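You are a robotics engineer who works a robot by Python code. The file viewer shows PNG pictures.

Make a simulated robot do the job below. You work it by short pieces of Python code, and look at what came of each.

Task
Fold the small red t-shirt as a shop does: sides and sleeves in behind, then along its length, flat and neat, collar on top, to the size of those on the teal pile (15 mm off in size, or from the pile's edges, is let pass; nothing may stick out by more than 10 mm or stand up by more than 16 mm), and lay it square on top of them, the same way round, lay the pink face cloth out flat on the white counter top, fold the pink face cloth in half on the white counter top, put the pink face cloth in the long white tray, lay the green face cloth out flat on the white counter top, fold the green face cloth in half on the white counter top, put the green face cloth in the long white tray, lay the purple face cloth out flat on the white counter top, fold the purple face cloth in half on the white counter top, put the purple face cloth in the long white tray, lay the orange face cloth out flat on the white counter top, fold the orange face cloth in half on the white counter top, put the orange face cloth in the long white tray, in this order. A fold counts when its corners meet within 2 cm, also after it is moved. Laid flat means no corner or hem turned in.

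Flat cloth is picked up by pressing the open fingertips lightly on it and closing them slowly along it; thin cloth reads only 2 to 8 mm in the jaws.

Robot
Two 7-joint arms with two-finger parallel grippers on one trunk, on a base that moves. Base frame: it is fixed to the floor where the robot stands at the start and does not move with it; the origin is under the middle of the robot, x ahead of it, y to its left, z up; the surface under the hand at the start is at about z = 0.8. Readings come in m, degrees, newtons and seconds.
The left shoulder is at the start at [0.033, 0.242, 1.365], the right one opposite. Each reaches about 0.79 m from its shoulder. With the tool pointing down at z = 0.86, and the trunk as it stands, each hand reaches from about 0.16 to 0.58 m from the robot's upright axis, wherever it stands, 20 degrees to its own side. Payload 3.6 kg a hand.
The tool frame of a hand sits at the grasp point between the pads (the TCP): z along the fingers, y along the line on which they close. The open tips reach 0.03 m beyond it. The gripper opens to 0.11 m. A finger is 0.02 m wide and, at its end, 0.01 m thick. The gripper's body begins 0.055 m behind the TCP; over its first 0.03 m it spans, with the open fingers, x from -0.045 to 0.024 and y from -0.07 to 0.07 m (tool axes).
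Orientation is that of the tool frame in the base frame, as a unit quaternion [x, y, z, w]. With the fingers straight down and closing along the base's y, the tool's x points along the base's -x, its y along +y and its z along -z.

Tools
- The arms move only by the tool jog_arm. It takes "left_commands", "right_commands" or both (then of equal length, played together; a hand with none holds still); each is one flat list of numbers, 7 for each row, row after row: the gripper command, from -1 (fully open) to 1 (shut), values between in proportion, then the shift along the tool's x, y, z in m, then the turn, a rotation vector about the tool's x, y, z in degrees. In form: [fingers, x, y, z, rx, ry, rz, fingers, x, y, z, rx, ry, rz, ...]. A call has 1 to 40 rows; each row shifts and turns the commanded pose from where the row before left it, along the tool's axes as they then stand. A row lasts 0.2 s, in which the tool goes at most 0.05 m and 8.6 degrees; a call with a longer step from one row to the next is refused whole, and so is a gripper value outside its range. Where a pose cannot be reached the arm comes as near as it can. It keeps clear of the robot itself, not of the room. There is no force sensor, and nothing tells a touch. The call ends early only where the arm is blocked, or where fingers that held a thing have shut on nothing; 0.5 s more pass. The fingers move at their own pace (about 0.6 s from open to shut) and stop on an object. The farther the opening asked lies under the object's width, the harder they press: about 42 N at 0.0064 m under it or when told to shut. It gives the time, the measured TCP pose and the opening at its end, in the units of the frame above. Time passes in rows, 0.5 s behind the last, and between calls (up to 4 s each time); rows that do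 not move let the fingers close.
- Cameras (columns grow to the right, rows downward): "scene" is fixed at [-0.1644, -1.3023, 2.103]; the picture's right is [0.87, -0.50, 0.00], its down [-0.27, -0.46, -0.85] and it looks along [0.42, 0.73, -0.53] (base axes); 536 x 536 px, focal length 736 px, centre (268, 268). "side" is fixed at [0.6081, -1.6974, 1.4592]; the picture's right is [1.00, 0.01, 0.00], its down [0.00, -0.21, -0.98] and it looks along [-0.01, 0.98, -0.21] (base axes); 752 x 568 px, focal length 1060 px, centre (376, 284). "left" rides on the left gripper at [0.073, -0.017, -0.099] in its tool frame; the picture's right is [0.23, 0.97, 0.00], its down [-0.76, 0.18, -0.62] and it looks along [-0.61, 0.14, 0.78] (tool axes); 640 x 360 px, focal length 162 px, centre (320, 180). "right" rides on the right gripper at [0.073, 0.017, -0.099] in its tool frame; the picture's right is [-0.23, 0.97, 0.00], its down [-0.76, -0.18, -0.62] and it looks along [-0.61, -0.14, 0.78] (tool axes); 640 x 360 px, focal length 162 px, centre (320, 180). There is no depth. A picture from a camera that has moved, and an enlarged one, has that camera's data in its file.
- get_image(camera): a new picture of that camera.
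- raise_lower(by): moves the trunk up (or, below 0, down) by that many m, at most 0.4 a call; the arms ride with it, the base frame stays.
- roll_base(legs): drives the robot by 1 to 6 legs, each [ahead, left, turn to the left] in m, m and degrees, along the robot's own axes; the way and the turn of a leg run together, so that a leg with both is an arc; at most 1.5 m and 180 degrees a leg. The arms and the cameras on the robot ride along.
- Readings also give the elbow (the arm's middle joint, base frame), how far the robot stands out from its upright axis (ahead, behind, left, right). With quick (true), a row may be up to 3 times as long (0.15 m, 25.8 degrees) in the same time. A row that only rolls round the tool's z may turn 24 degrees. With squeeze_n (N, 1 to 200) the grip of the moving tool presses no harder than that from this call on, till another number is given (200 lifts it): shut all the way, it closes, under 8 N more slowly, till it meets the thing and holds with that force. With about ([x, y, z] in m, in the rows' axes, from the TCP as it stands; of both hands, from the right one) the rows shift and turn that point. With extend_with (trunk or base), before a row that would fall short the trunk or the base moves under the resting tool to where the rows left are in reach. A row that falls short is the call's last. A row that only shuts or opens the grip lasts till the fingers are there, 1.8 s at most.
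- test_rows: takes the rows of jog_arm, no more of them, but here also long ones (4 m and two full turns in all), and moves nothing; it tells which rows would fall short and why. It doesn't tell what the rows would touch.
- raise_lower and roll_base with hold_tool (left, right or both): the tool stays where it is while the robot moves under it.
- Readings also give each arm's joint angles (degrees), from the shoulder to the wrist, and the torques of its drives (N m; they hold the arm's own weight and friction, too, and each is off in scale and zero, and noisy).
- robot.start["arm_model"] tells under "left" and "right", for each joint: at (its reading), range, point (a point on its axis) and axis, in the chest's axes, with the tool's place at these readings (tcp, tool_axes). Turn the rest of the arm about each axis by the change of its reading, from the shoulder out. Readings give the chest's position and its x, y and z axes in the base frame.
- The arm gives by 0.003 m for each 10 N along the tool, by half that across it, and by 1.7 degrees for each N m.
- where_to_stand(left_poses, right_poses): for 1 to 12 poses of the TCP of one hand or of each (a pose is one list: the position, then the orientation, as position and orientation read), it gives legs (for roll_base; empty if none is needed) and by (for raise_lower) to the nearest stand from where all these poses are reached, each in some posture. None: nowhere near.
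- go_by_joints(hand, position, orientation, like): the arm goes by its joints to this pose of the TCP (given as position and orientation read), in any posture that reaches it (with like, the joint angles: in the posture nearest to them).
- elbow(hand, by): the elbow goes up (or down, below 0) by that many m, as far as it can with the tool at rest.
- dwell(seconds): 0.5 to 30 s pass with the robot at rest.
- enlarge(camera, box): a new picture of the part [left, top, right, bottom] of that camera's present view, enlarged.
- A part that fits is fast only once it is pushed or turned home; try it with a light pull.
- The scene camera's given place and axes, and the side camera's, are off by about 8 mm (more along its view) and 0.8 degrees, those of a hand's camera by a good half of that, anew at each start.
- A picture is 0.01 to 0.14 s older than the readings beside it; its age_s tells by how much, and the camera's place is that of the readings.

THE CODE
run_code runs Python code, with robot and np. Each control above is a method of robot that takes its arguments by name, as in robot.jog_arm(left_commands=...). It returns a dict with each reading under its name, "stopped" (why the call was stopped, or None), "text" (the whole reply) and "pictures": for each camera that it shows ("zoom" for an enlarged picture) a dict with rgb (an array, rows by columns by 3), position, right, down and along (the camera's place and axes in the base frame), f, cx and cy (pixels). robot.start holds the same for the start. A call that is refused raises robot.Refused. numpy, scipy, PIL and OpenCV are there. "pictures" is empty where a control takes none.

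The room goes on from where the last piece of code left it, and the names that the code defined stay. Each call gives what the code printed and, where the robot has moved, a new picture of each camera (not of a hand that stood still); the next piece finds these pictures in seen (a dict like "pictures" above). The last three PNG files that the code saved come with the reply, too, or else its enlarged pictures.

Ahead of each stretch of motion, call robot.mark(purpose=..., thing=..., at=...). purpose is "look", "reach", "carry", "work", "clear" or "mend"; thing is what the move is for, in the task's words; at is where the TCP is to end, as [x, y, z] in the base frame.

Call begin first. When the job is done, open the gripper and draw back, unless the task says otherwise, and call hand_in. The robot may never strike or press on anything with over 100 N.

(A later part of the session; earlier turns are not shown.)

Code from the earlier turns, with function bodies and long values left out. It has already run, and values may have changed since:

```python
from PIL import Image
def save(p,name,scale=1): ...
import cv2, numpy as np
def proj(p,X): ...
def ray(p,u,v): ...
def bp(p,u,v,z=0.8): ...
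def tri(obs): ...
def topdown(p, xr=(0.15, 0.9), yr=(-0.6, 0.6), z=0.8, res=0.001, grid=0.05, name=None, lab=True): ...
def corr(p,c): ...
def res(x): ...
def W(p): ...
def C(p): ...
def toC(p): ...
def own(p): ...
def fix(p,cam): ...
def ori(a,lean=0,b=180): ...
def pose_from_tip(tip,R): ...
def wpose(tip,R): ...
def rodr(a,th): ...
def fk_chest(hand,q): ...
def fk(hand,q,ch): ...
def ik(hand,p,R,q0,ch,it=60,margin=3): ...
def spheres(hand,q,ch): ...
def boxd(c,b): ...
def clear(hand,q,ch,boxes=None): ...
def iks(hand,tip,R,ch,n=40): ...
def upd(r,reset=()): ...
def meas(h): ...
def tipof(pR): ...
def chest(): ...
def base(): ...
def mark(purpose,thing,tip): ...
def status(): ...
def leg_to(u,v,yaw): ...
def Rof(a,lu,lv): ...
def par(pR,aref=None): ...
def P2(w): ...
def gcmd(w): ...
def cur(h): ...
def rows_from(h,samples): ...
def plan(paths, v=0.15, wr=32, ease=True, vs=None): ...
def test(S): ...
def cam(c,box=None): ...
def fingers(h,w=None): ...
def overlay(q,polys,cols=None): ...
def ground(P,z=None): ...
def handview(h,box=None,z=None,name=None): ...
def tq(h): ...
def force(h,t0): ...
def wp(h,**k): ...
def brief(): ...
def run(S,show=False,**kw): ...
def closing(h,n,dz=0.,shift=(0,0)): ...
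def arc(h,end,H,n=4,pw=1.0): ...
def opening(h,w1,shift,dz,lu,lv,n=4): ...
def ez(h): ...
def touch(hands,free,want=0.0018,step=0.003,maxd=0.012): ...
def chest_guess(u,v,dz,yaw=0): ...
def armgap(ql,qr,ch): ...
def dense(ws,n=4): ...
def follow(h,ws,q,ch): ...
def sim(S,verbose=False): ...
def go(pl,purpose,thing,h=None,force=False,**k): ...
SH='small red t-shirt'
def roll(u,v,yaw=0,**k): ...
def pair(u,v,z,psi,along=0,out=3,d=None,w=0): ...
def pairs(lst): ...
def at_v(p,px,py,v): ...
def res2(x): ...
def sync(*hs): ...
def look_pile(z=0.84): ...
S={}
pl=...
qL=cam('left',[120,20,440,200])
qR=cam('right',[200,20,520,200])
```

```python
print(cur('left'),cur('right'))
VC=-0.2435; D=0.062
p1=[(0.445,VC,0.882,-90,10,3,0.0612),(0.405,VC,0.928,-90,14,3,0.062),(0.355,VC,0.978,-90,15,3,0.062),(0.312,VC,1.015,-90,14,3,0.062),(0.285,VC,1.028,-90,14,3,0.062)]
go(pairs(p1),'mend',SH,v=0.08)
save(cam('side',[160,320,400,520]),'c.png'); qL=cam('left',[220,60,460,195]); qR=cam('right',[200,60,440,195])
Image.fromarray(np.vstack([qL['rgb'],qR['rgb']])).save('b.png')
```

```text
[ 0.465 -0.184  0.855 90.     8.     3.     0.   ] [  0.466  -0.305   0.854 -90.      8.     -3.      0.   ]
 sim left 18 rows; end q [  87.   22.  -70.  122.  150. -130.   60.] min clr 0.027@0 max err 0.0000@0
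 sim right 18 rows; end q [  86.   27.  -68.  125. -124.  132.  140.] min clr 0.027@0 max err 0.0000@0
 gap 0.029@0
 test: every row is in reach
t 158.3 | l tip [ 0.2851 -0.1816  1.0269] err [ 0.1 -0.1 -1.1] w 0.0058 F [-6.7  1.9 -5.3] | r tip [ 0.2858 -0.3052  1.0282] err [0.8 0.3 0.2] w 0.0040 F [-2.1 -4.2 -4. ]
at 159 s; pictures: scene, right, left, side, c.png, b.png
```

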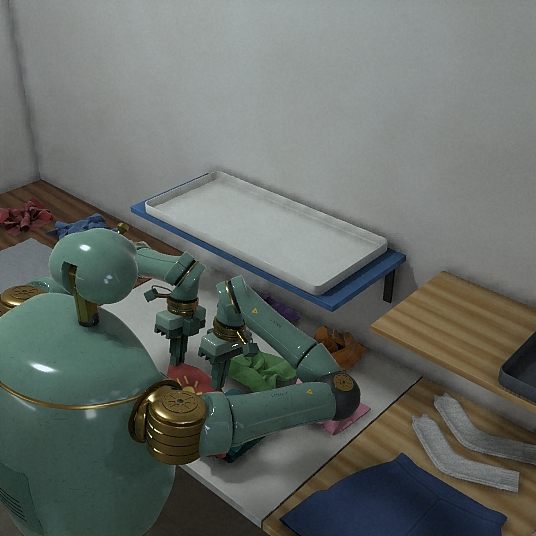

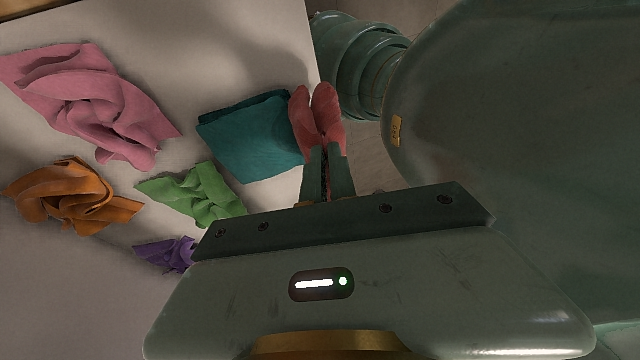

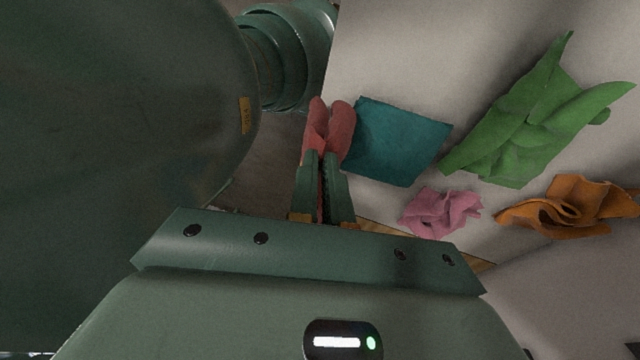

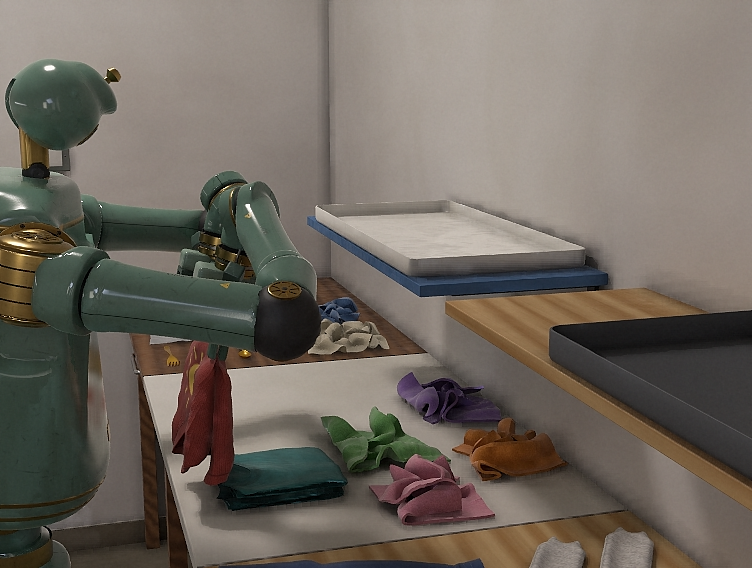

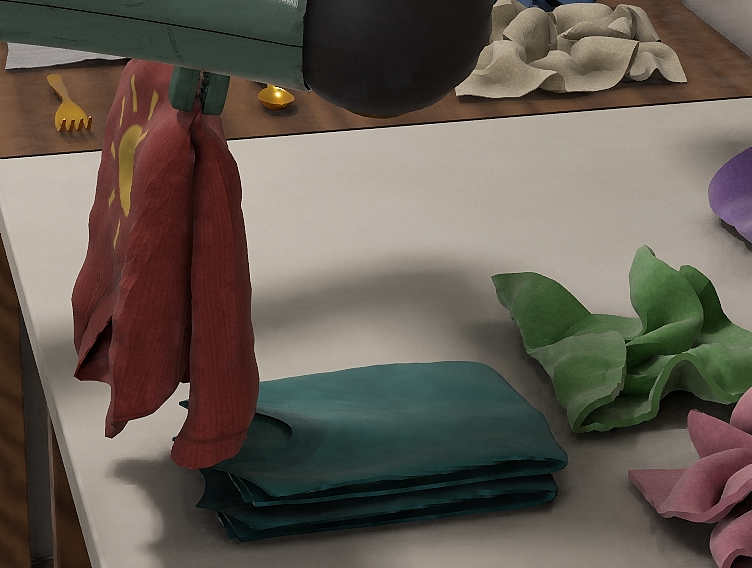

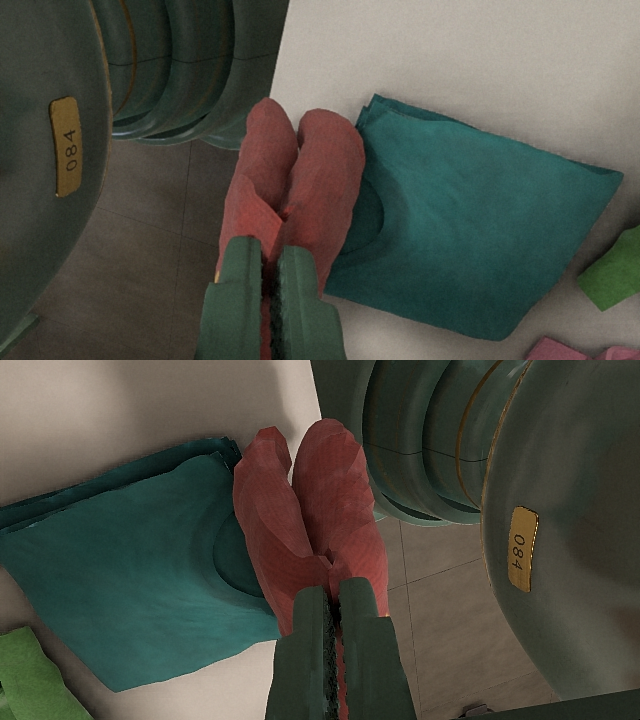

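```python
q=cam('side',[160,320,400,520]); print('hem',at_v(q,200,468,-0.318),'tip',at_v(q,110,437,-0.293),'mouth',at_v(q,196,112,-0.305))
qL=cam('left',[320,70,480,200]); qR=cam('right',[180,70,340,200])
a=topdown(qL,xr=(0.26,0.52),yr=(-0.37,-0.12),z=0.826,res=0.0005,grid=0.02); b=topdown(qR,xr=(0.26,0.52),yr=(-0.37,-0.12),z=0.826,res=0.0005,grid=0.02)
Image.fromarray(np.hstack([a,b])).save('a.png')
p2=[(0.280,VC,1.010,-90,16,3),(0.303,VC,0.995,-90,19,3),(0.347,VC,0.962,-90,20,3),(0.398,VC,0.916,-90,18,3),(0.432,VC,0.878,-90,15,3,0.063),(0.448,VC,0.853,-90,14,3,0.0635)]
go(pairs(p2),'mend',SH,v=0.06)
save(cam('side',[200,410,366,525]),'c.png'); qL=cam('left',[120,20,440,200]); qR=cam('right',[200,20,520,200])
a=topdown(qL,xr=(0.24,0.52),yr=(-0.37,-0.12),z=0.835,res=0.0005,grid=0.02); b=topdown(qR,xr=(0.24,0.52),yr=(-0.37,-0.12),z=0.835,res=0.0005,grid=0.02)
Image.fromarray(np.hstack([a,b])).save('b.png')
```

```text
hem [ 0.2828 -0.318   0.8366] tip [ 0.2395 -0.293   0.8491] mouth [ 0.2885 -0.305   1.0259]
 sim left 23 rows; end q [  61.   11.  -57.   79.  116. -139.   21.] min clr 0.025@20 max err 0.0000@0
 sim right 23 rows; end q [  78.   20.  -83.   81. -132.  112.  112.] min clr 0.025@20 max err 0.0000@0
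 gap 0.031@8
 test: every row is in reach
t 165.8 | l tip [ 0.4483 -0.1809  0.8522] err [ 0.3 -0.9 -0.8] w 0.0058 F [-1.7 -0.7 -8.5] | r tip [ 0.4483 -0.3064  0.8524] err [ 0.3  0.6 -0.6] w 0.0040 F [-1.7 -0.6 -7.1]
at 166 s; pictures: scene, right, left, side, a.png, c.png, b.png
```

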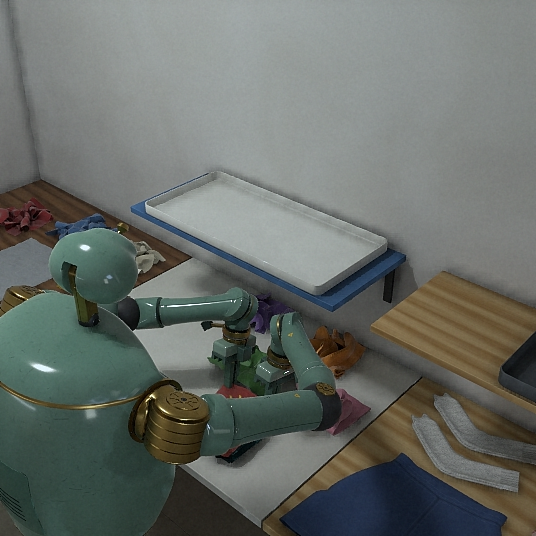

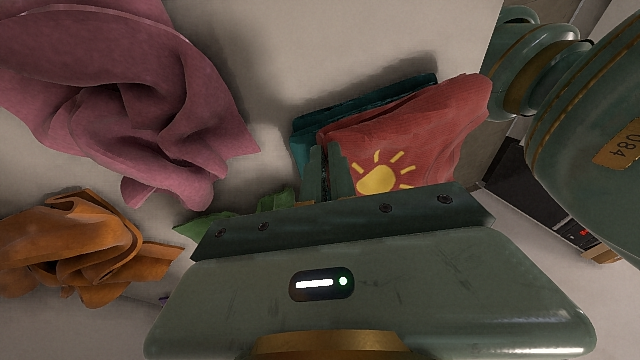

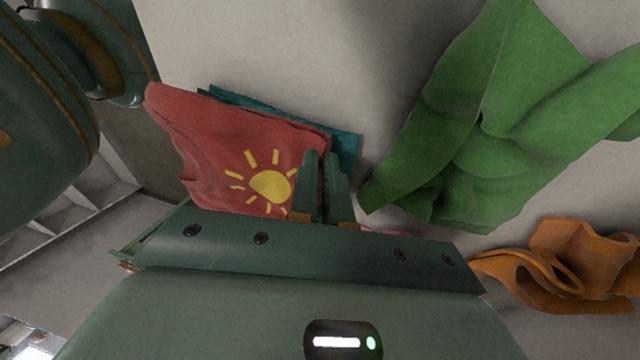

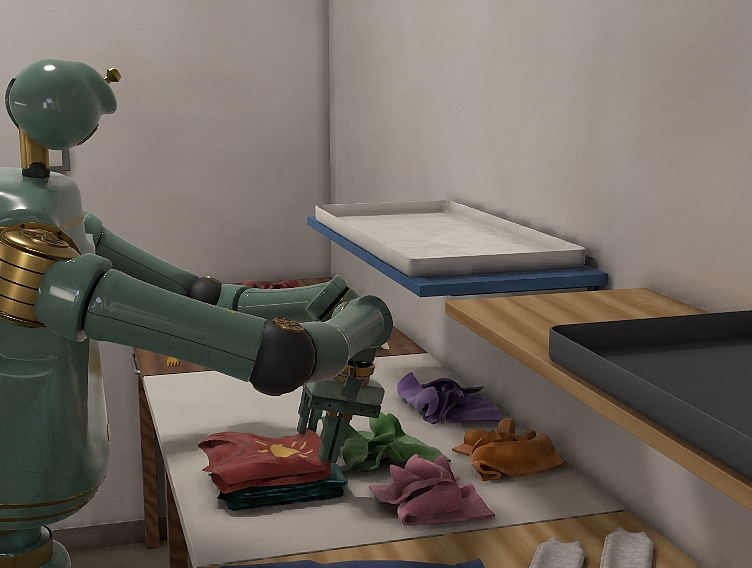

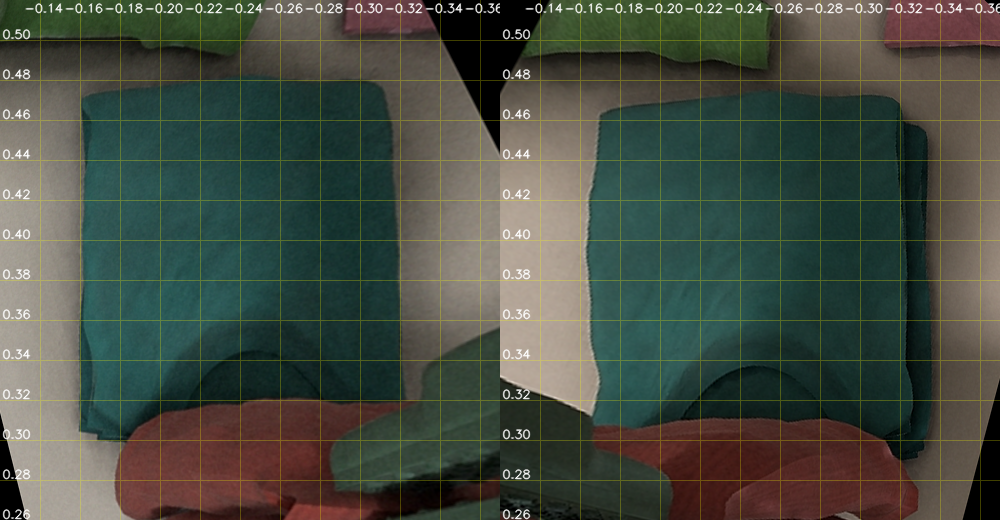

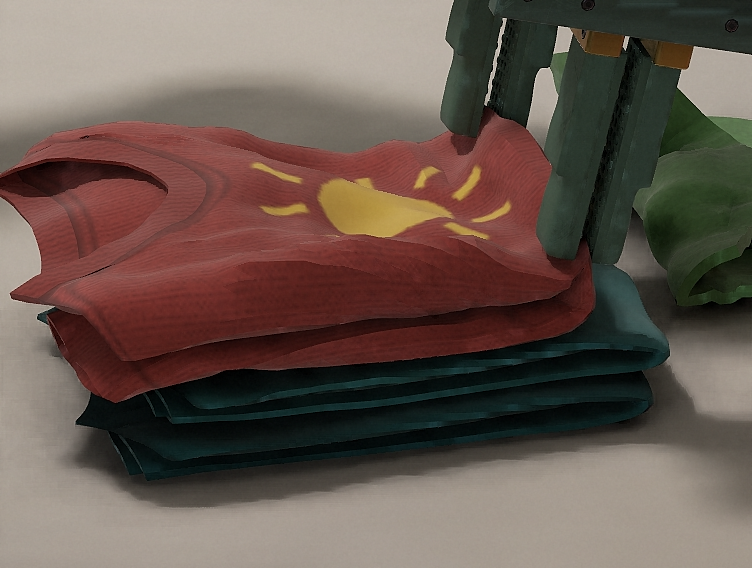

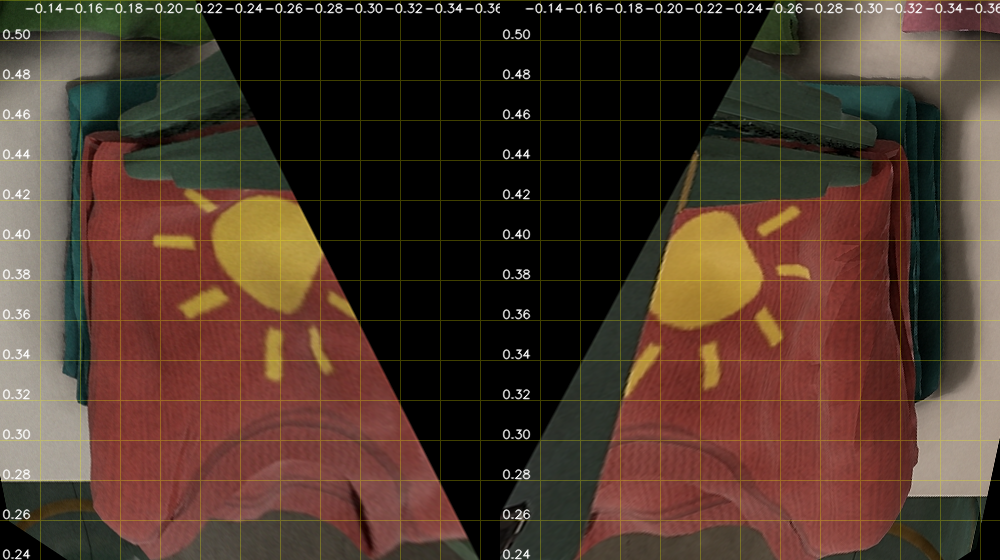

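```python
go({'left':[wp('left',d=[0.018,0,-0.003],lu=12)],'right':[wp('right',d=[0.018,0,-0.003],lu=12)]},'mend',SH,v=0.03)
q=cam('side',[190,410,366,525]); save(q,'c.png'); qL=cam('left',[120,20,440,200]); qR=cam('right',[200,20,520,200])
Image.fromarray(np.vstack([qL['rgb'],qR['rgb']])).save('b.png')
```

```text
sim left 5 rows; end q [  64.   11.  -59.   75.  112. -133.   15.] min clr 0.019@4 max err 0.0000@0
 sim right 5 rows; end q [  78.   19.  -83.   77. -132.  110.  111.] min clr 0.019@4 max err 0.0000@0
 gap 0.034@0
 test: every row is in reach
t 171.8 | l tip [ 0.4667 -0.1803  0.849 ] err [ 0.7 -0.3 -1. ] w 0.0058 F [-4.8  0.7 -8.1] | r tip [ 0.4663 -0.3066  0.8498] err [ 0.3  0.4 -0.2] w 0.0040 F [-3.4 -1.3 -6.6]
at 172 s; pictures: scene, right, left, side, c.png, b.png
```

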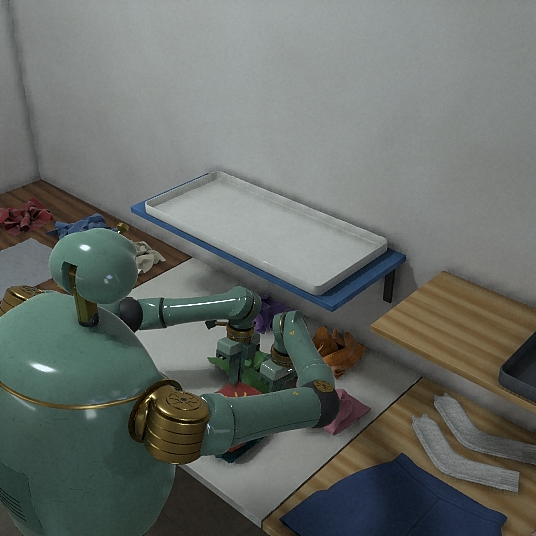

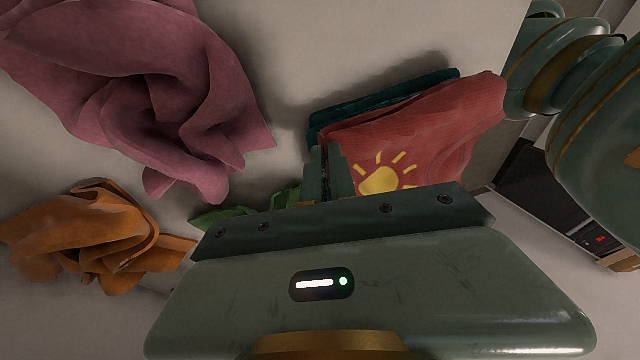

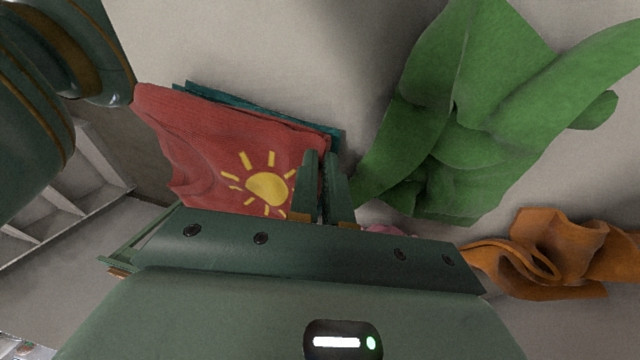

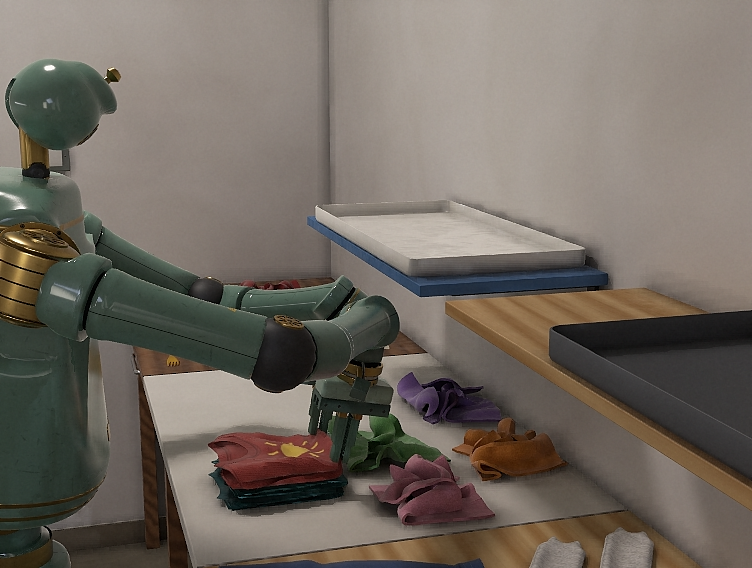

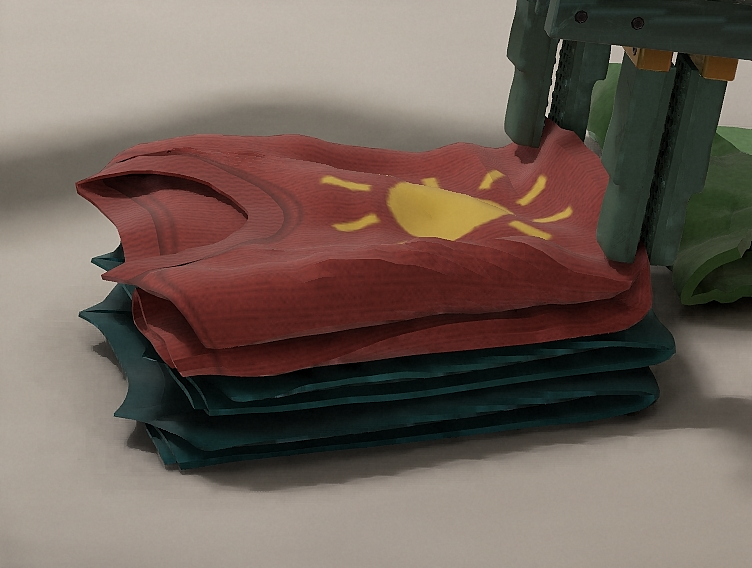

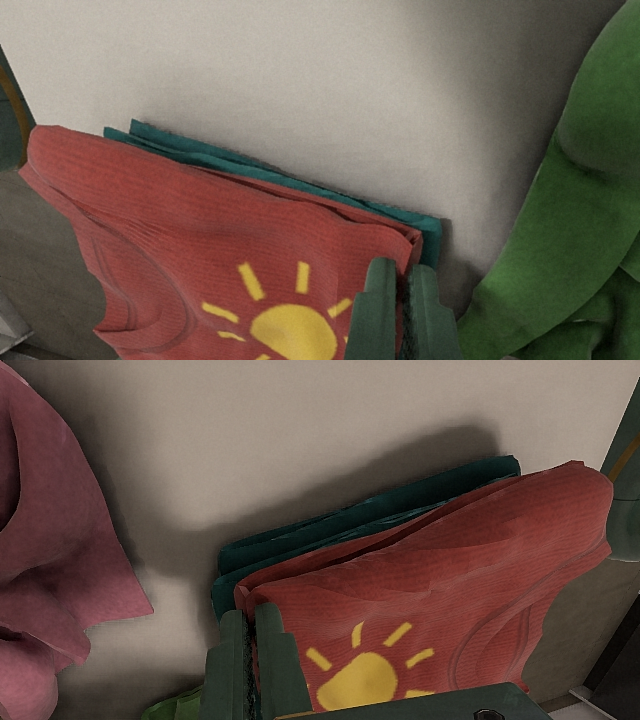

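```python
O={}
for h in ('left','right'):
    w0=cur(h); out=[]
    s=w0.copy(); s[0]+=0.002; out.append(s)
    for f in np.linspace(0,1,5)[1:]:
        s=w0.copy(); s[6]=max(0.014,0.005+0.031*f); s[0]+=0.002+0.015*f; s[2]+=0.003*f; s[4]+=(0-w0[4])*f; out.append(s)
    for dz,du in ((0.012,-0.001),(0.026,-0.006),(0.036,-0.014)):
        s2=s.copy(); s2[2]+=dz; s2[0]+=du; s2[4]=-dz*80; out.append(s2)
    O[h]=np.array(out)
sim(O); mark('clear',SH,O['left'][-1][:3]); run(O,squeeze_n=200)
qs,qL,qR=look_pile(0.838)
```

```text
sim left 8 rows; end q [  64.   16.  -60.   94.  103. -132.   23.] min clr 0.017@0 max err 0.0000@0
 sim right 8 rows; end q [  80.   25.  -82.   96. -141.  107.  124.] min clr 0.017@0 max err 0.0000@0
 gap 0.034@0
t 174.4 | l tip [ 0.4695 -0.1806  0.8882] err [ 0.5 -0.6 -0.8] w 0.0356 F [-4.   0.9 -6.7] | r tip [ 0.4691 -0.3077  0.8884] err [ 0.1 -0.7 -0.6] w 0.0364 F [-2.7 -2.9 -5.9]
at 174 s; pictures: scene, right, left, side, c.png, b.png, a.png
```

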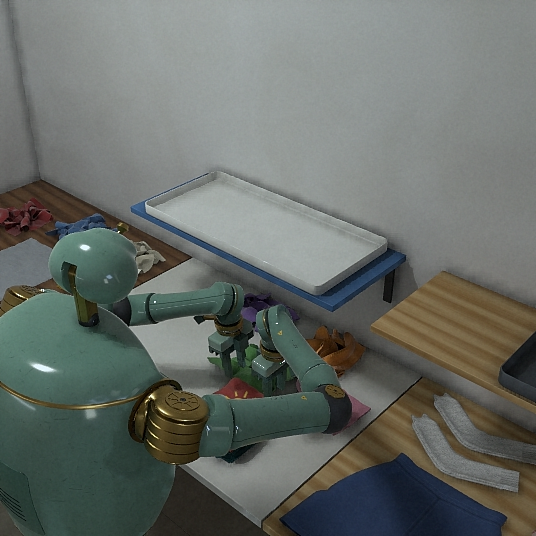

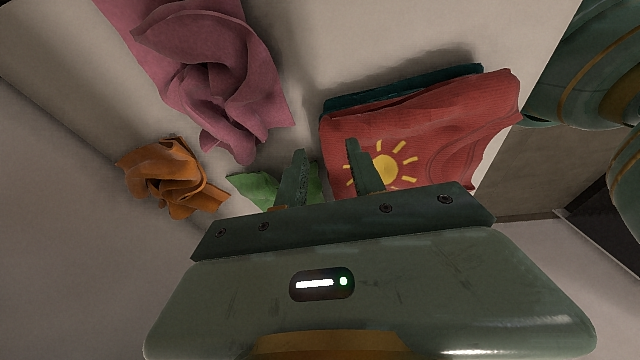

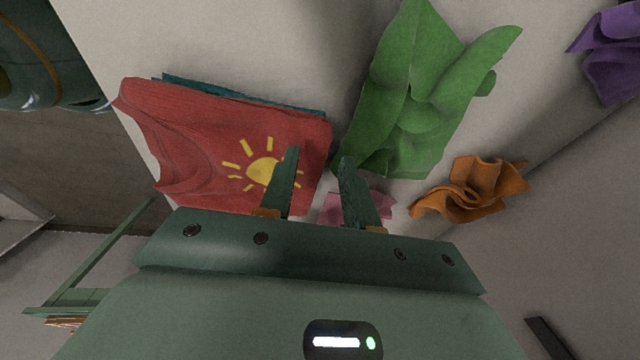

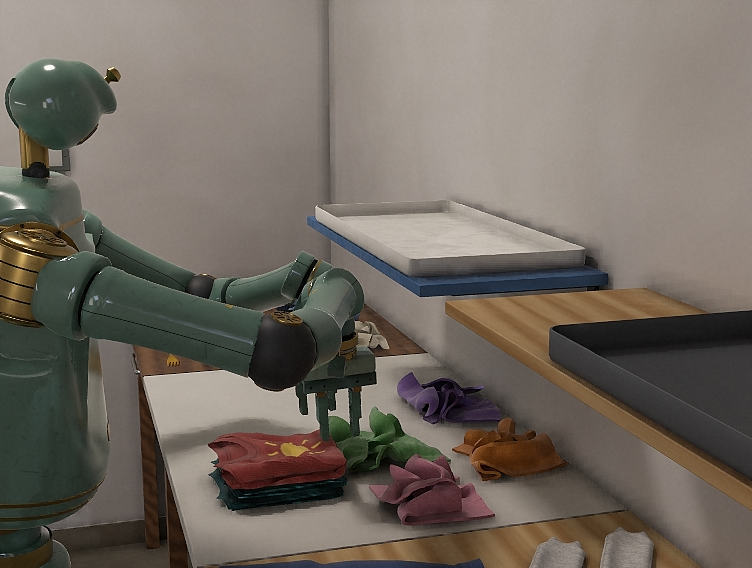

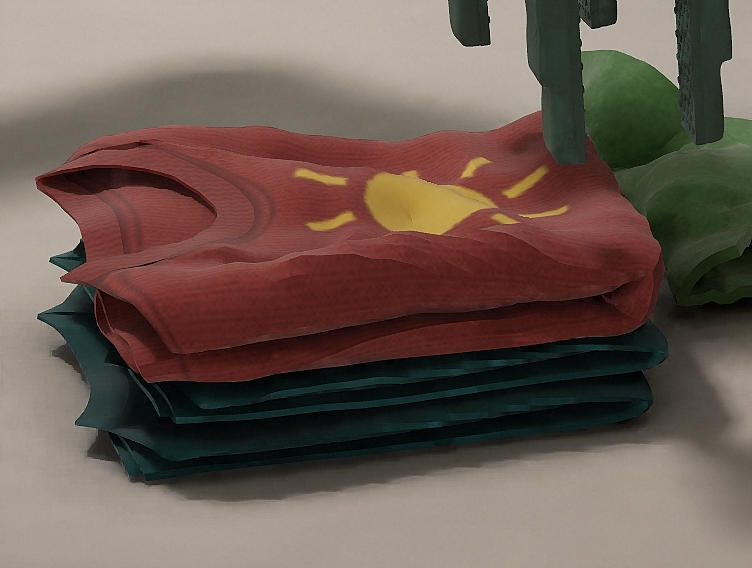

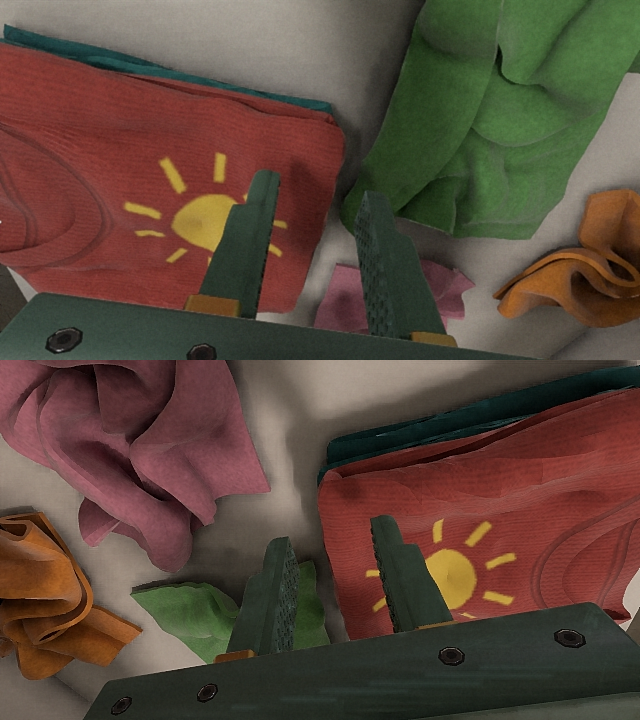

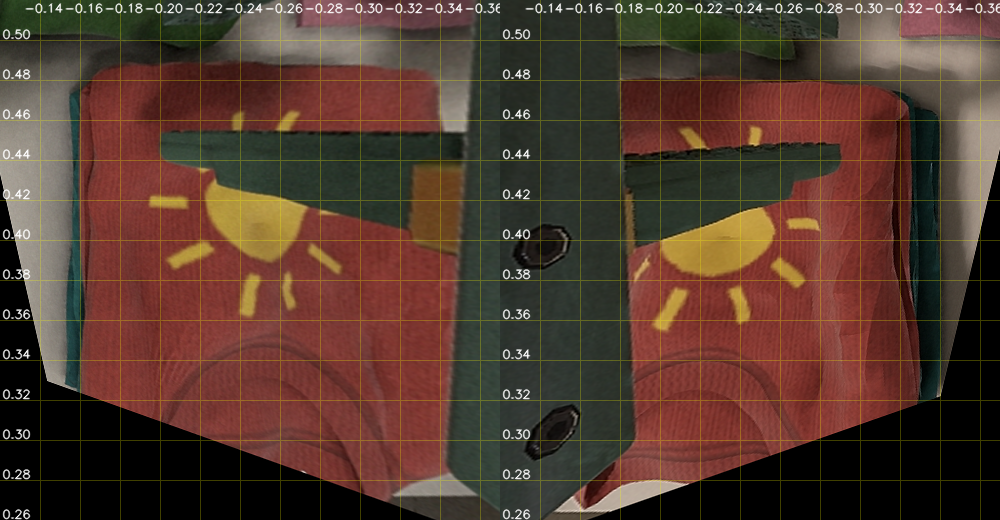

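```python
def both(u,z,w,dv=0.064,lu=0): return ([u,-0.2445+dv,z,90,lu,2,w],[u,-0.2445-dv,z,-90,lu,-2,w])
def seq(lst):
    P=[both(*a) for a in lst]; return {'left':[p[0] for p in P],'right':[p[1] for p in P]}
go(seq([(0.448,0.868,0.03,0.062),(0.446,0.8235,0.03,0.062)]),'work',SH,vs=[0.07,0.045])
go(seq([(0.445,0.862,0.03,0.062),(0.40,0.885,0.036),(0.356,0.868,0.04),(0.354,0.8235,0.04)]),'work',SH,vs=[0.06,0.1,0.1,0.045])
save(cam('side',[200,410,366,525]),'d.png')
go(seq([(0.354,0.865,0.04),(0.375,0.92,0.05,0.085)]),'clear',SH,vs=[0.05,0.1])
qs,qL,qR=look_pile(0.835)
```

```text
sim left 9 rows; end q [  55.   14.  -60.   91.   94. -127.   17.] min clr 0.057@0 max err 0.0000@0
 sim right 9 rows; end q [  73.   24.  -85.   94. -144.  102.  126.] min clr 0.057@0 max err 0.0000@0
 gap 0.024@7
 test: every row is in reach
t 176.6 | l tip [ 0.4461 -0.1827  0.8249] err [ 0.1 -0.2  1.4] w 0.0288 F [ 1.2 -1.2 -3.7] | r tip [ 0.4461 -0.3066  0.8256] err [ 0.1 -0.1  2.1] w 0.0302 F [-1.1 -1.5 -2.1]
 sim left 15 rows; end q [  52.   20.  -68.  112.   98. -131.   35.] min clr 0.071@3 max err 0.0000@0
 sim right 15 rows; end q [  70.   30.  -88.  114. -150.  106.  140.] min clr 0.071@3 max err 0.0000@0
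 gap 0.024@1
 test: every row is in reach
t 180.1 | l tip [ 0.3533 -0.1809  0.8254] err [-0.7 -0.4  1.9] w 0.0396 F [-0.  -0.   4.1] | r tip [ 0.3534 -0.308   0.8262] err [-0.6  0.5  2.7] w 0.0396 F [ 0.7 -0.7  2.3]
 sim left 9 rows; end q [  68.   25.  -68.  116.  120. -136.   45.] min clr 0.137@8 max err 0.0000@0
 sim right 9 rows; end q [  81.   33.  -82.  118. -141.  115.  134.] min clr 0.137@8 max err 0.0000@0
 gap 0.028@4
 test: every row is in reach
t 183.2 | l tip [ 0.3754 -0.16    0.9201] err [ 0.4 -0.5  0.1] w 0.0508 F [-3.4 -0.2 -3.6] | r tip [ 0.375  -0.3292  0.92  ] err [-0.   0.3  0. ] w 0.0508 F [-2.1 -3.2 -2.3]
at 183 s; pictures: scene, right, left, side, c.png, b.png, a.png
```

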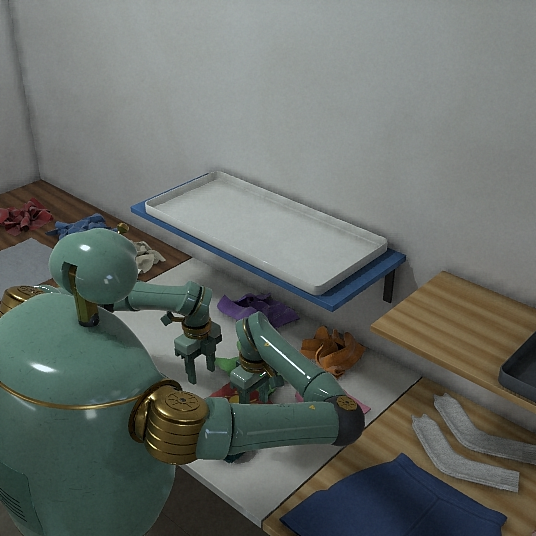

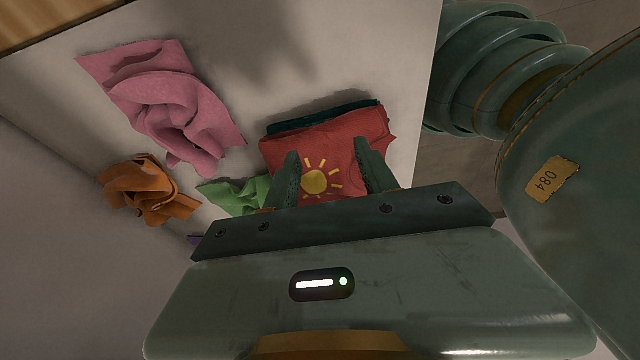

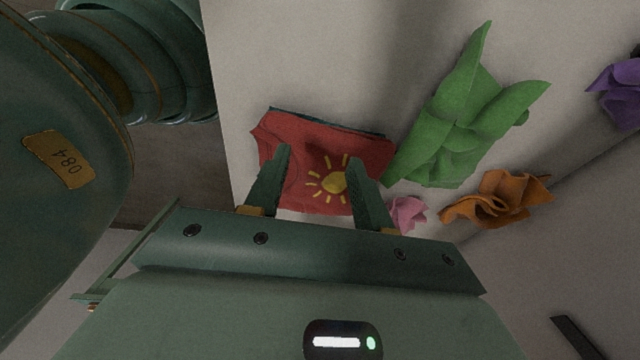

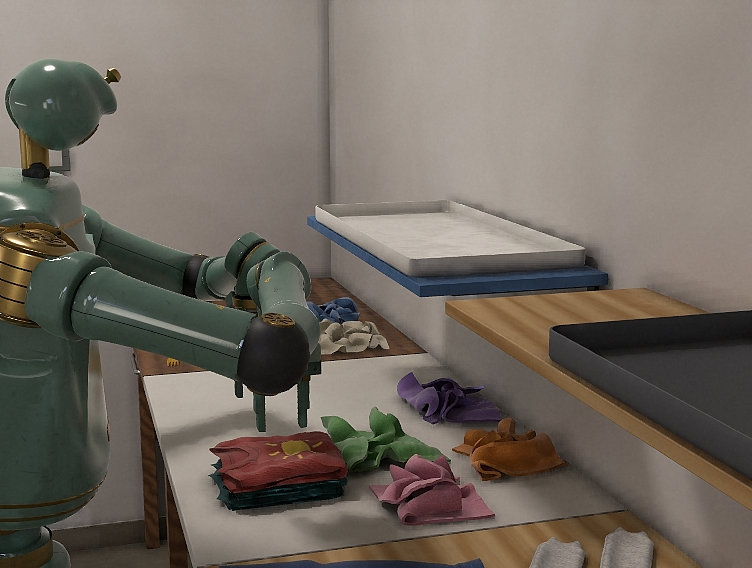

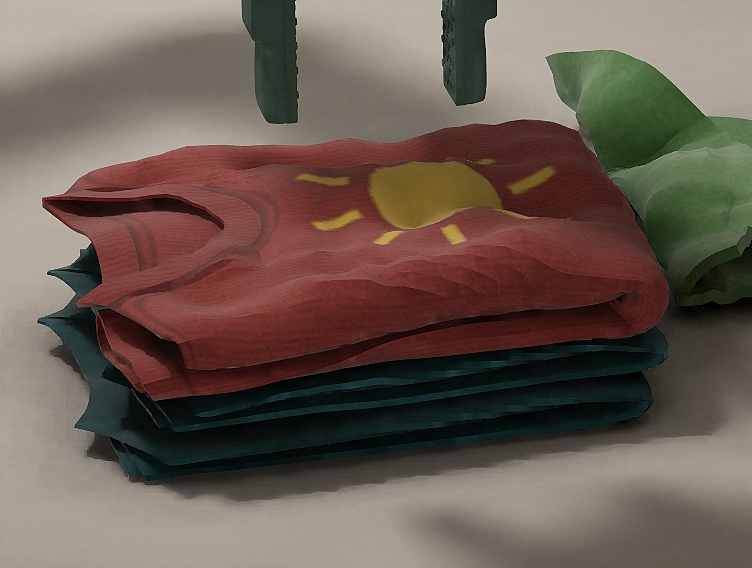

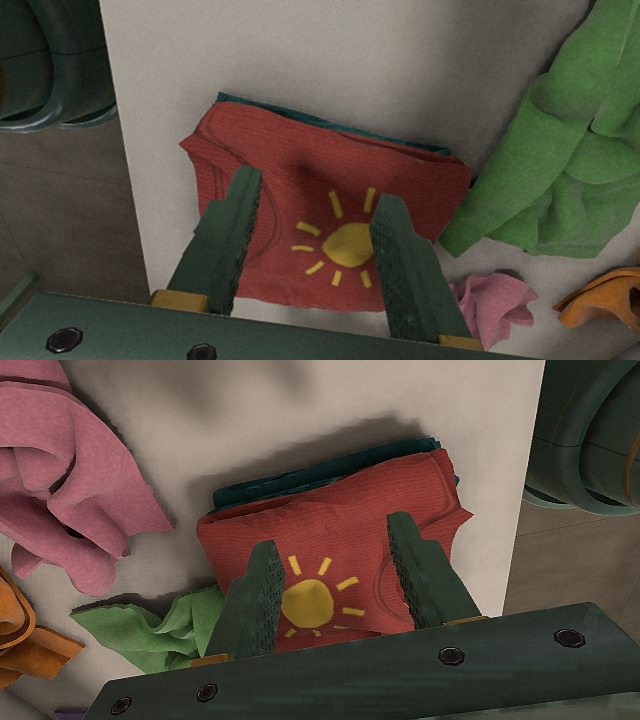

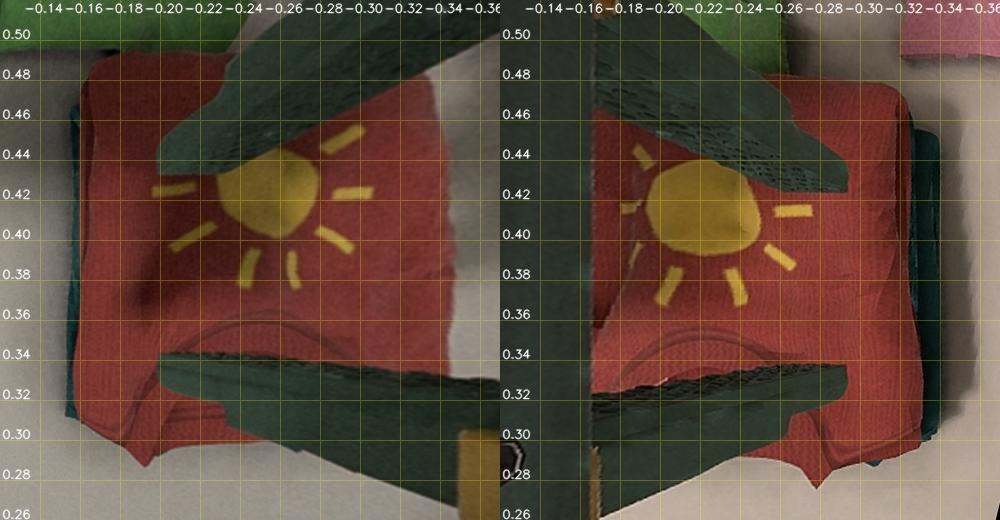

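```python
for n,px,py,vs_ in [('ridgeR',470,210,(-0.28,-0.29,-0.30,-0.31)),('ridgeR2',400,235,(-0.29,-0.30)),('foldL',540,121,(-0.175,-0.19)),('shL',200,147,(-0.175,-0.19)),('foldR',650,250,(-0.31,)),('neckR',76,304,(-0.288,)),('neckL',42,199,(-0.19,)),('apex',669,290,(-0.32,)),('hemR',152,399,(-0.33,)),('neckline',224,222,(-0.243,))]:
    print(n,[at_v(qs,px,py,v) for v in vs_])
print('sun rays',tri([(qs,297,177),(qL,298,218)]),tri([(qs,313,228),(qR,361,615-360)]))
qL=cam('left',[240,100,400,230]); qR=cam('right',[250,100,410,230]); save(qL,'a.png',1.4); save(qR,'b.png',1.4)
```

```text
ridgeR [array([ 0.4221, -0.28  ,  0.8601]), array([ 0.4198, -0.29  ,  0.864 ]), array([ 0.4176, -0.3   ,  0.8679]), array([ 0.4154, -0.31  ,  0.8719])]
ridgeR2 [array([ 0.3955, -0.29  ,  0.8577]), array([ 0.3934, -0.3   ,  0.8617])]
foldL [array([ 0.472 , -0.175 ,  0.8504]), array([ 0.4685, -0.19  ,  0.856 ])]
shL [array([ 0.3467, -0.175 ,  0.8536]), array([ 0.3443, -0.19  ,  0.8592])]
foldR [array([ 0.4778, -0.31  ,  0.8506])]
neckR [array([ 0.2855, -0.288 ,  0.8449])]
neckL [array([ 0.2878, -0.19  ,  0.8458])]
apex [array([ 0.4817, -0.32  ,  0.8396])]
hemR [array([ 0.3037, -0.33  ,  0.8261])]
neckline [array([ 0.3434, -0.243 ,  0.8507])]
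sun rays (array([ 0.3738, -0.2198,  0.8556]), [np.float64(0.0003), np.float64(0.0003)]) (array([ 0.3773, -0.1946,  0.828 ]), [np.float64(0.0062), np.float64(0.0062)])
at 183 s; pictures: a.png, b.png
```

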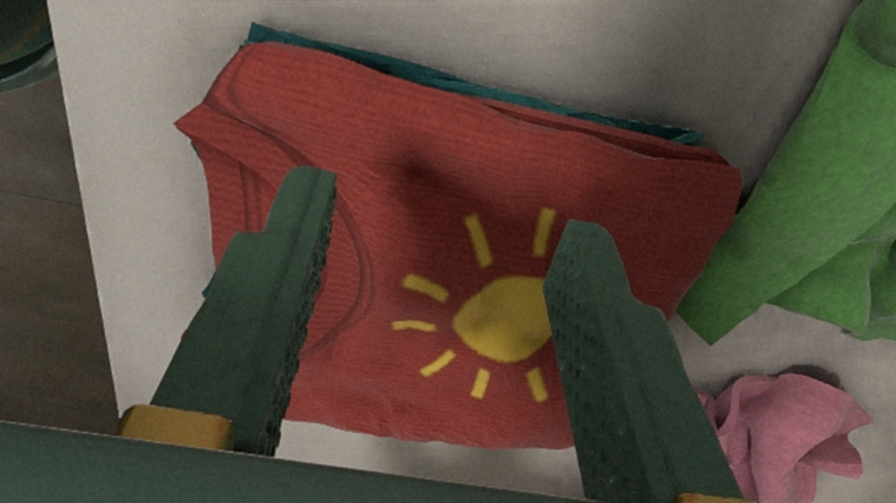

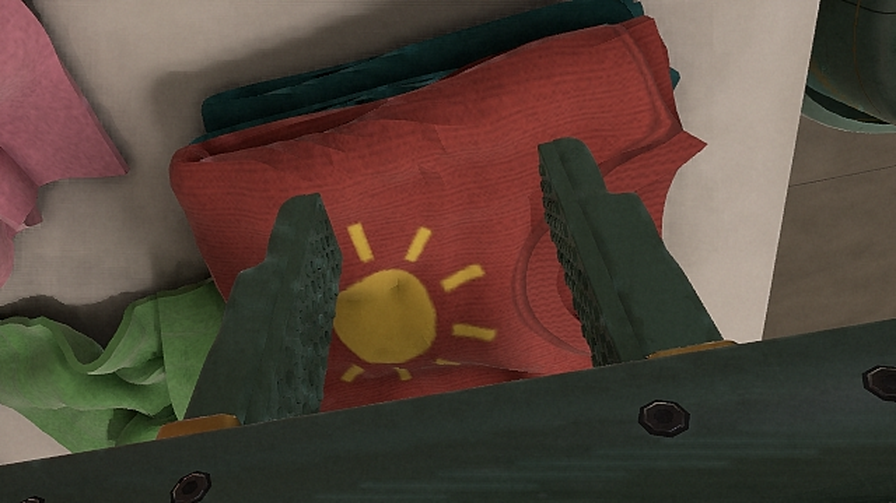

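```python
qR=cam('right',[65,30,265,190]); save(qR,'a.png',1.6)
qs=cam('side',[360,440,505,535]); save(qs,'b.png')
topdown(qR,xr=(0.48,0.76),yr=(-0.52,-0.24),z=0.805,res=0.0004,grid=0.02,name='c.png');
```

```text
at 183 s; pictures: a.png, b.png, c.png
```

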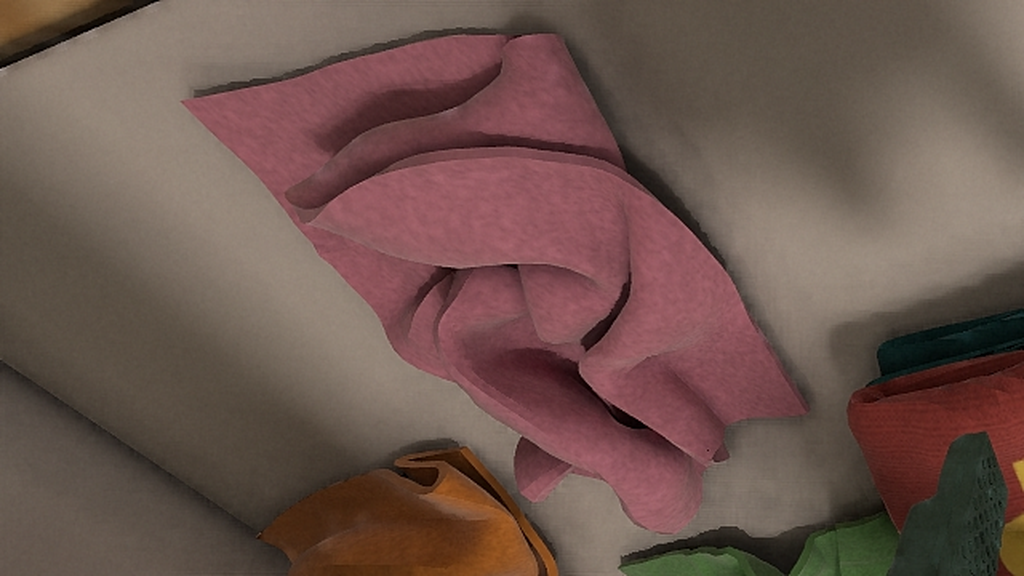

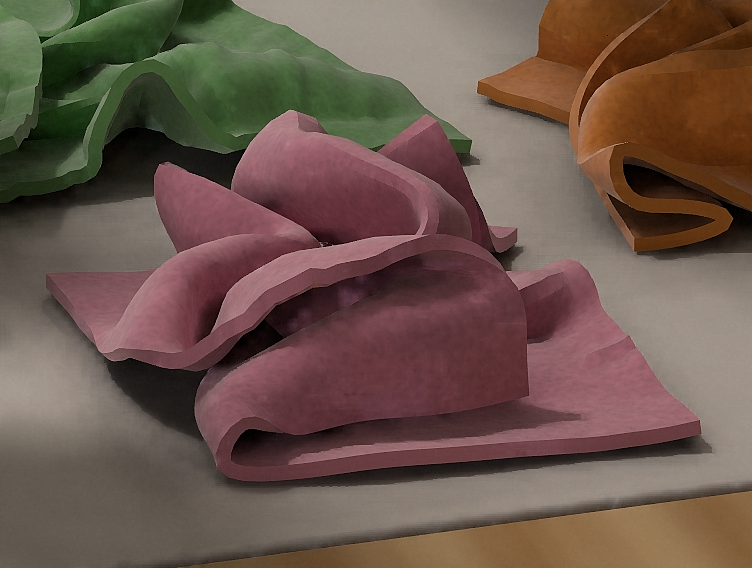

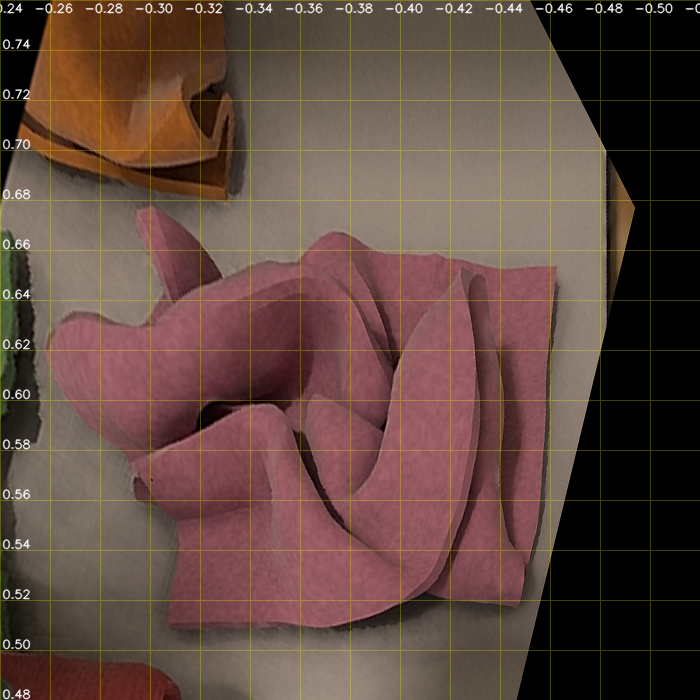

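```python
PK='pink face cloth'
pl={'right':[[0.45,-0.327,0.905,-90,-4,-1,0.04],[0.515,-0.322,0.868,-90,-5,0,0.033],[0.524,-0.321,0.828,-90,-4,0,0.032]]}
go(pl,'reach',PK,v=0.11)
handview('right',[220,70,420,200],z=0.80,name='a.png'); save(cam('side',[330,440,505,535]),'b.png')
```

```text
sim right 11 rows; end q [  77.   19.  -84.   77. -143.   99.  117.] min clr 0.021@8 max err 0.0000@0
 gap 0.069@1
 test: every row is in reach
t 185.7 | l tip [ 0.3751 -0.1595  0.9197] err [ 0.1  0.  -0.3] w 0.0508 F [-2.7 -1.4 -4.6] | r tip [ 0.5237 -0.3212  0.8272] err [-0.3 -0.2 -0.8] w 0.0317 F [-1.7 -0.8 -7.5]
at 186 s; pictures: scene, right, side, a.png, b.png
```

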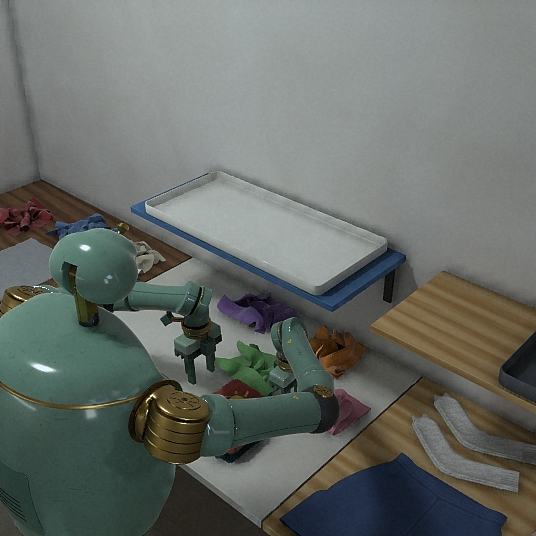

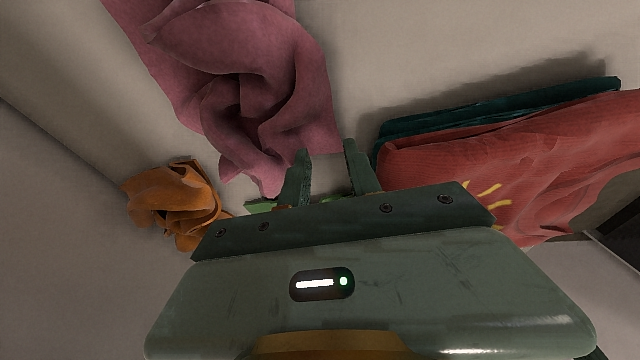

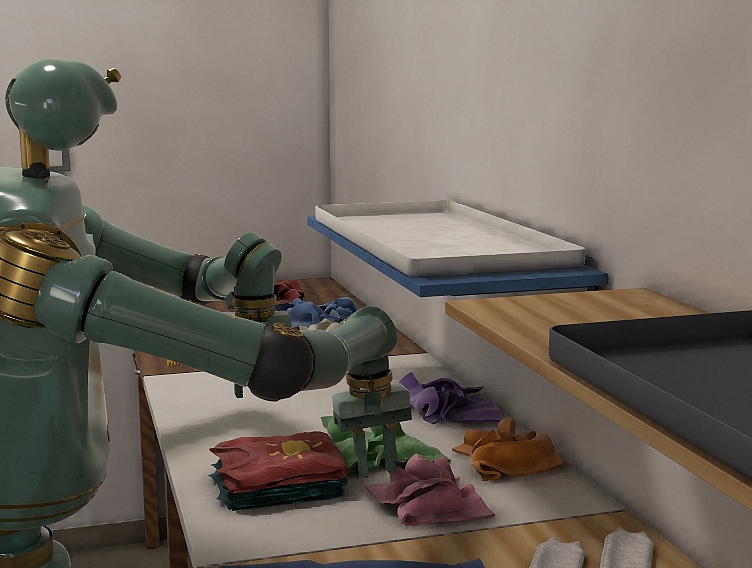

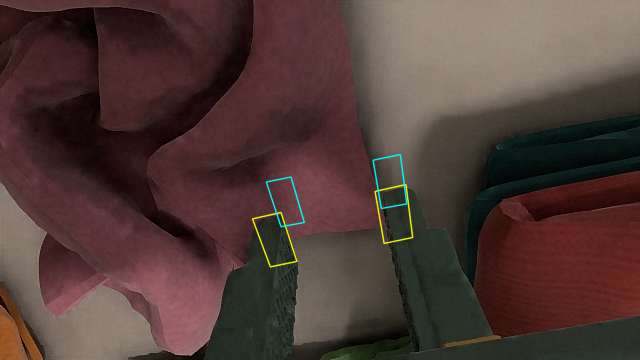

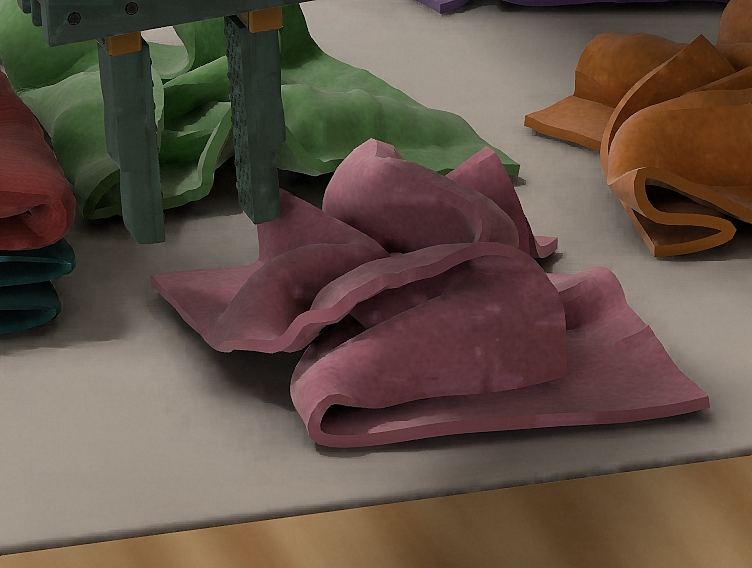

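```python
sync('right'); T0={h:tq(h) for h in ('left','right')}
run(plan({'right':[wp('right',u=0.5215,v=-0.3205,z=0.7985)]},v=0.05))
touch(['right'],{'right':0.0},want=0.0015,maxd=0.008)
mark('work',PK,cur('right')[:3])
run({'right':closing('right',4,-0.0005,(0.008,0))},squeeze_n=15)
save(cam('right',[220,70,420,200]),'a.png'); save(cam('side',[330,440,505,535]),'b.png')
```

```text
t 187.0 | l tip [ 0.3751 -0.1595  0.9197] err [ 0.1  0.  -0.3] w 0.0508 F [ 0.5 -0.5 -0.5] | r tip [ 0.522  -0.3204  0.7998] err [0.5 0.1 1.3] w 0.0317 F [0.9 0.2 0.6]
t 188.7 | l tip [ 0.3747 -0.1593  0.9196] err [-0.3  0.2 -0.4] w 0.0508 F [ 0.3 -0.7 -0.6] | r tip [ 0.53   -0.3198  0.8001] err [0.5 0.7 2.1] w 0.0083 F [ 1.2 -0.4  3.6]
at 189 s; pictures: scene, right, side, a.png, b.png
```

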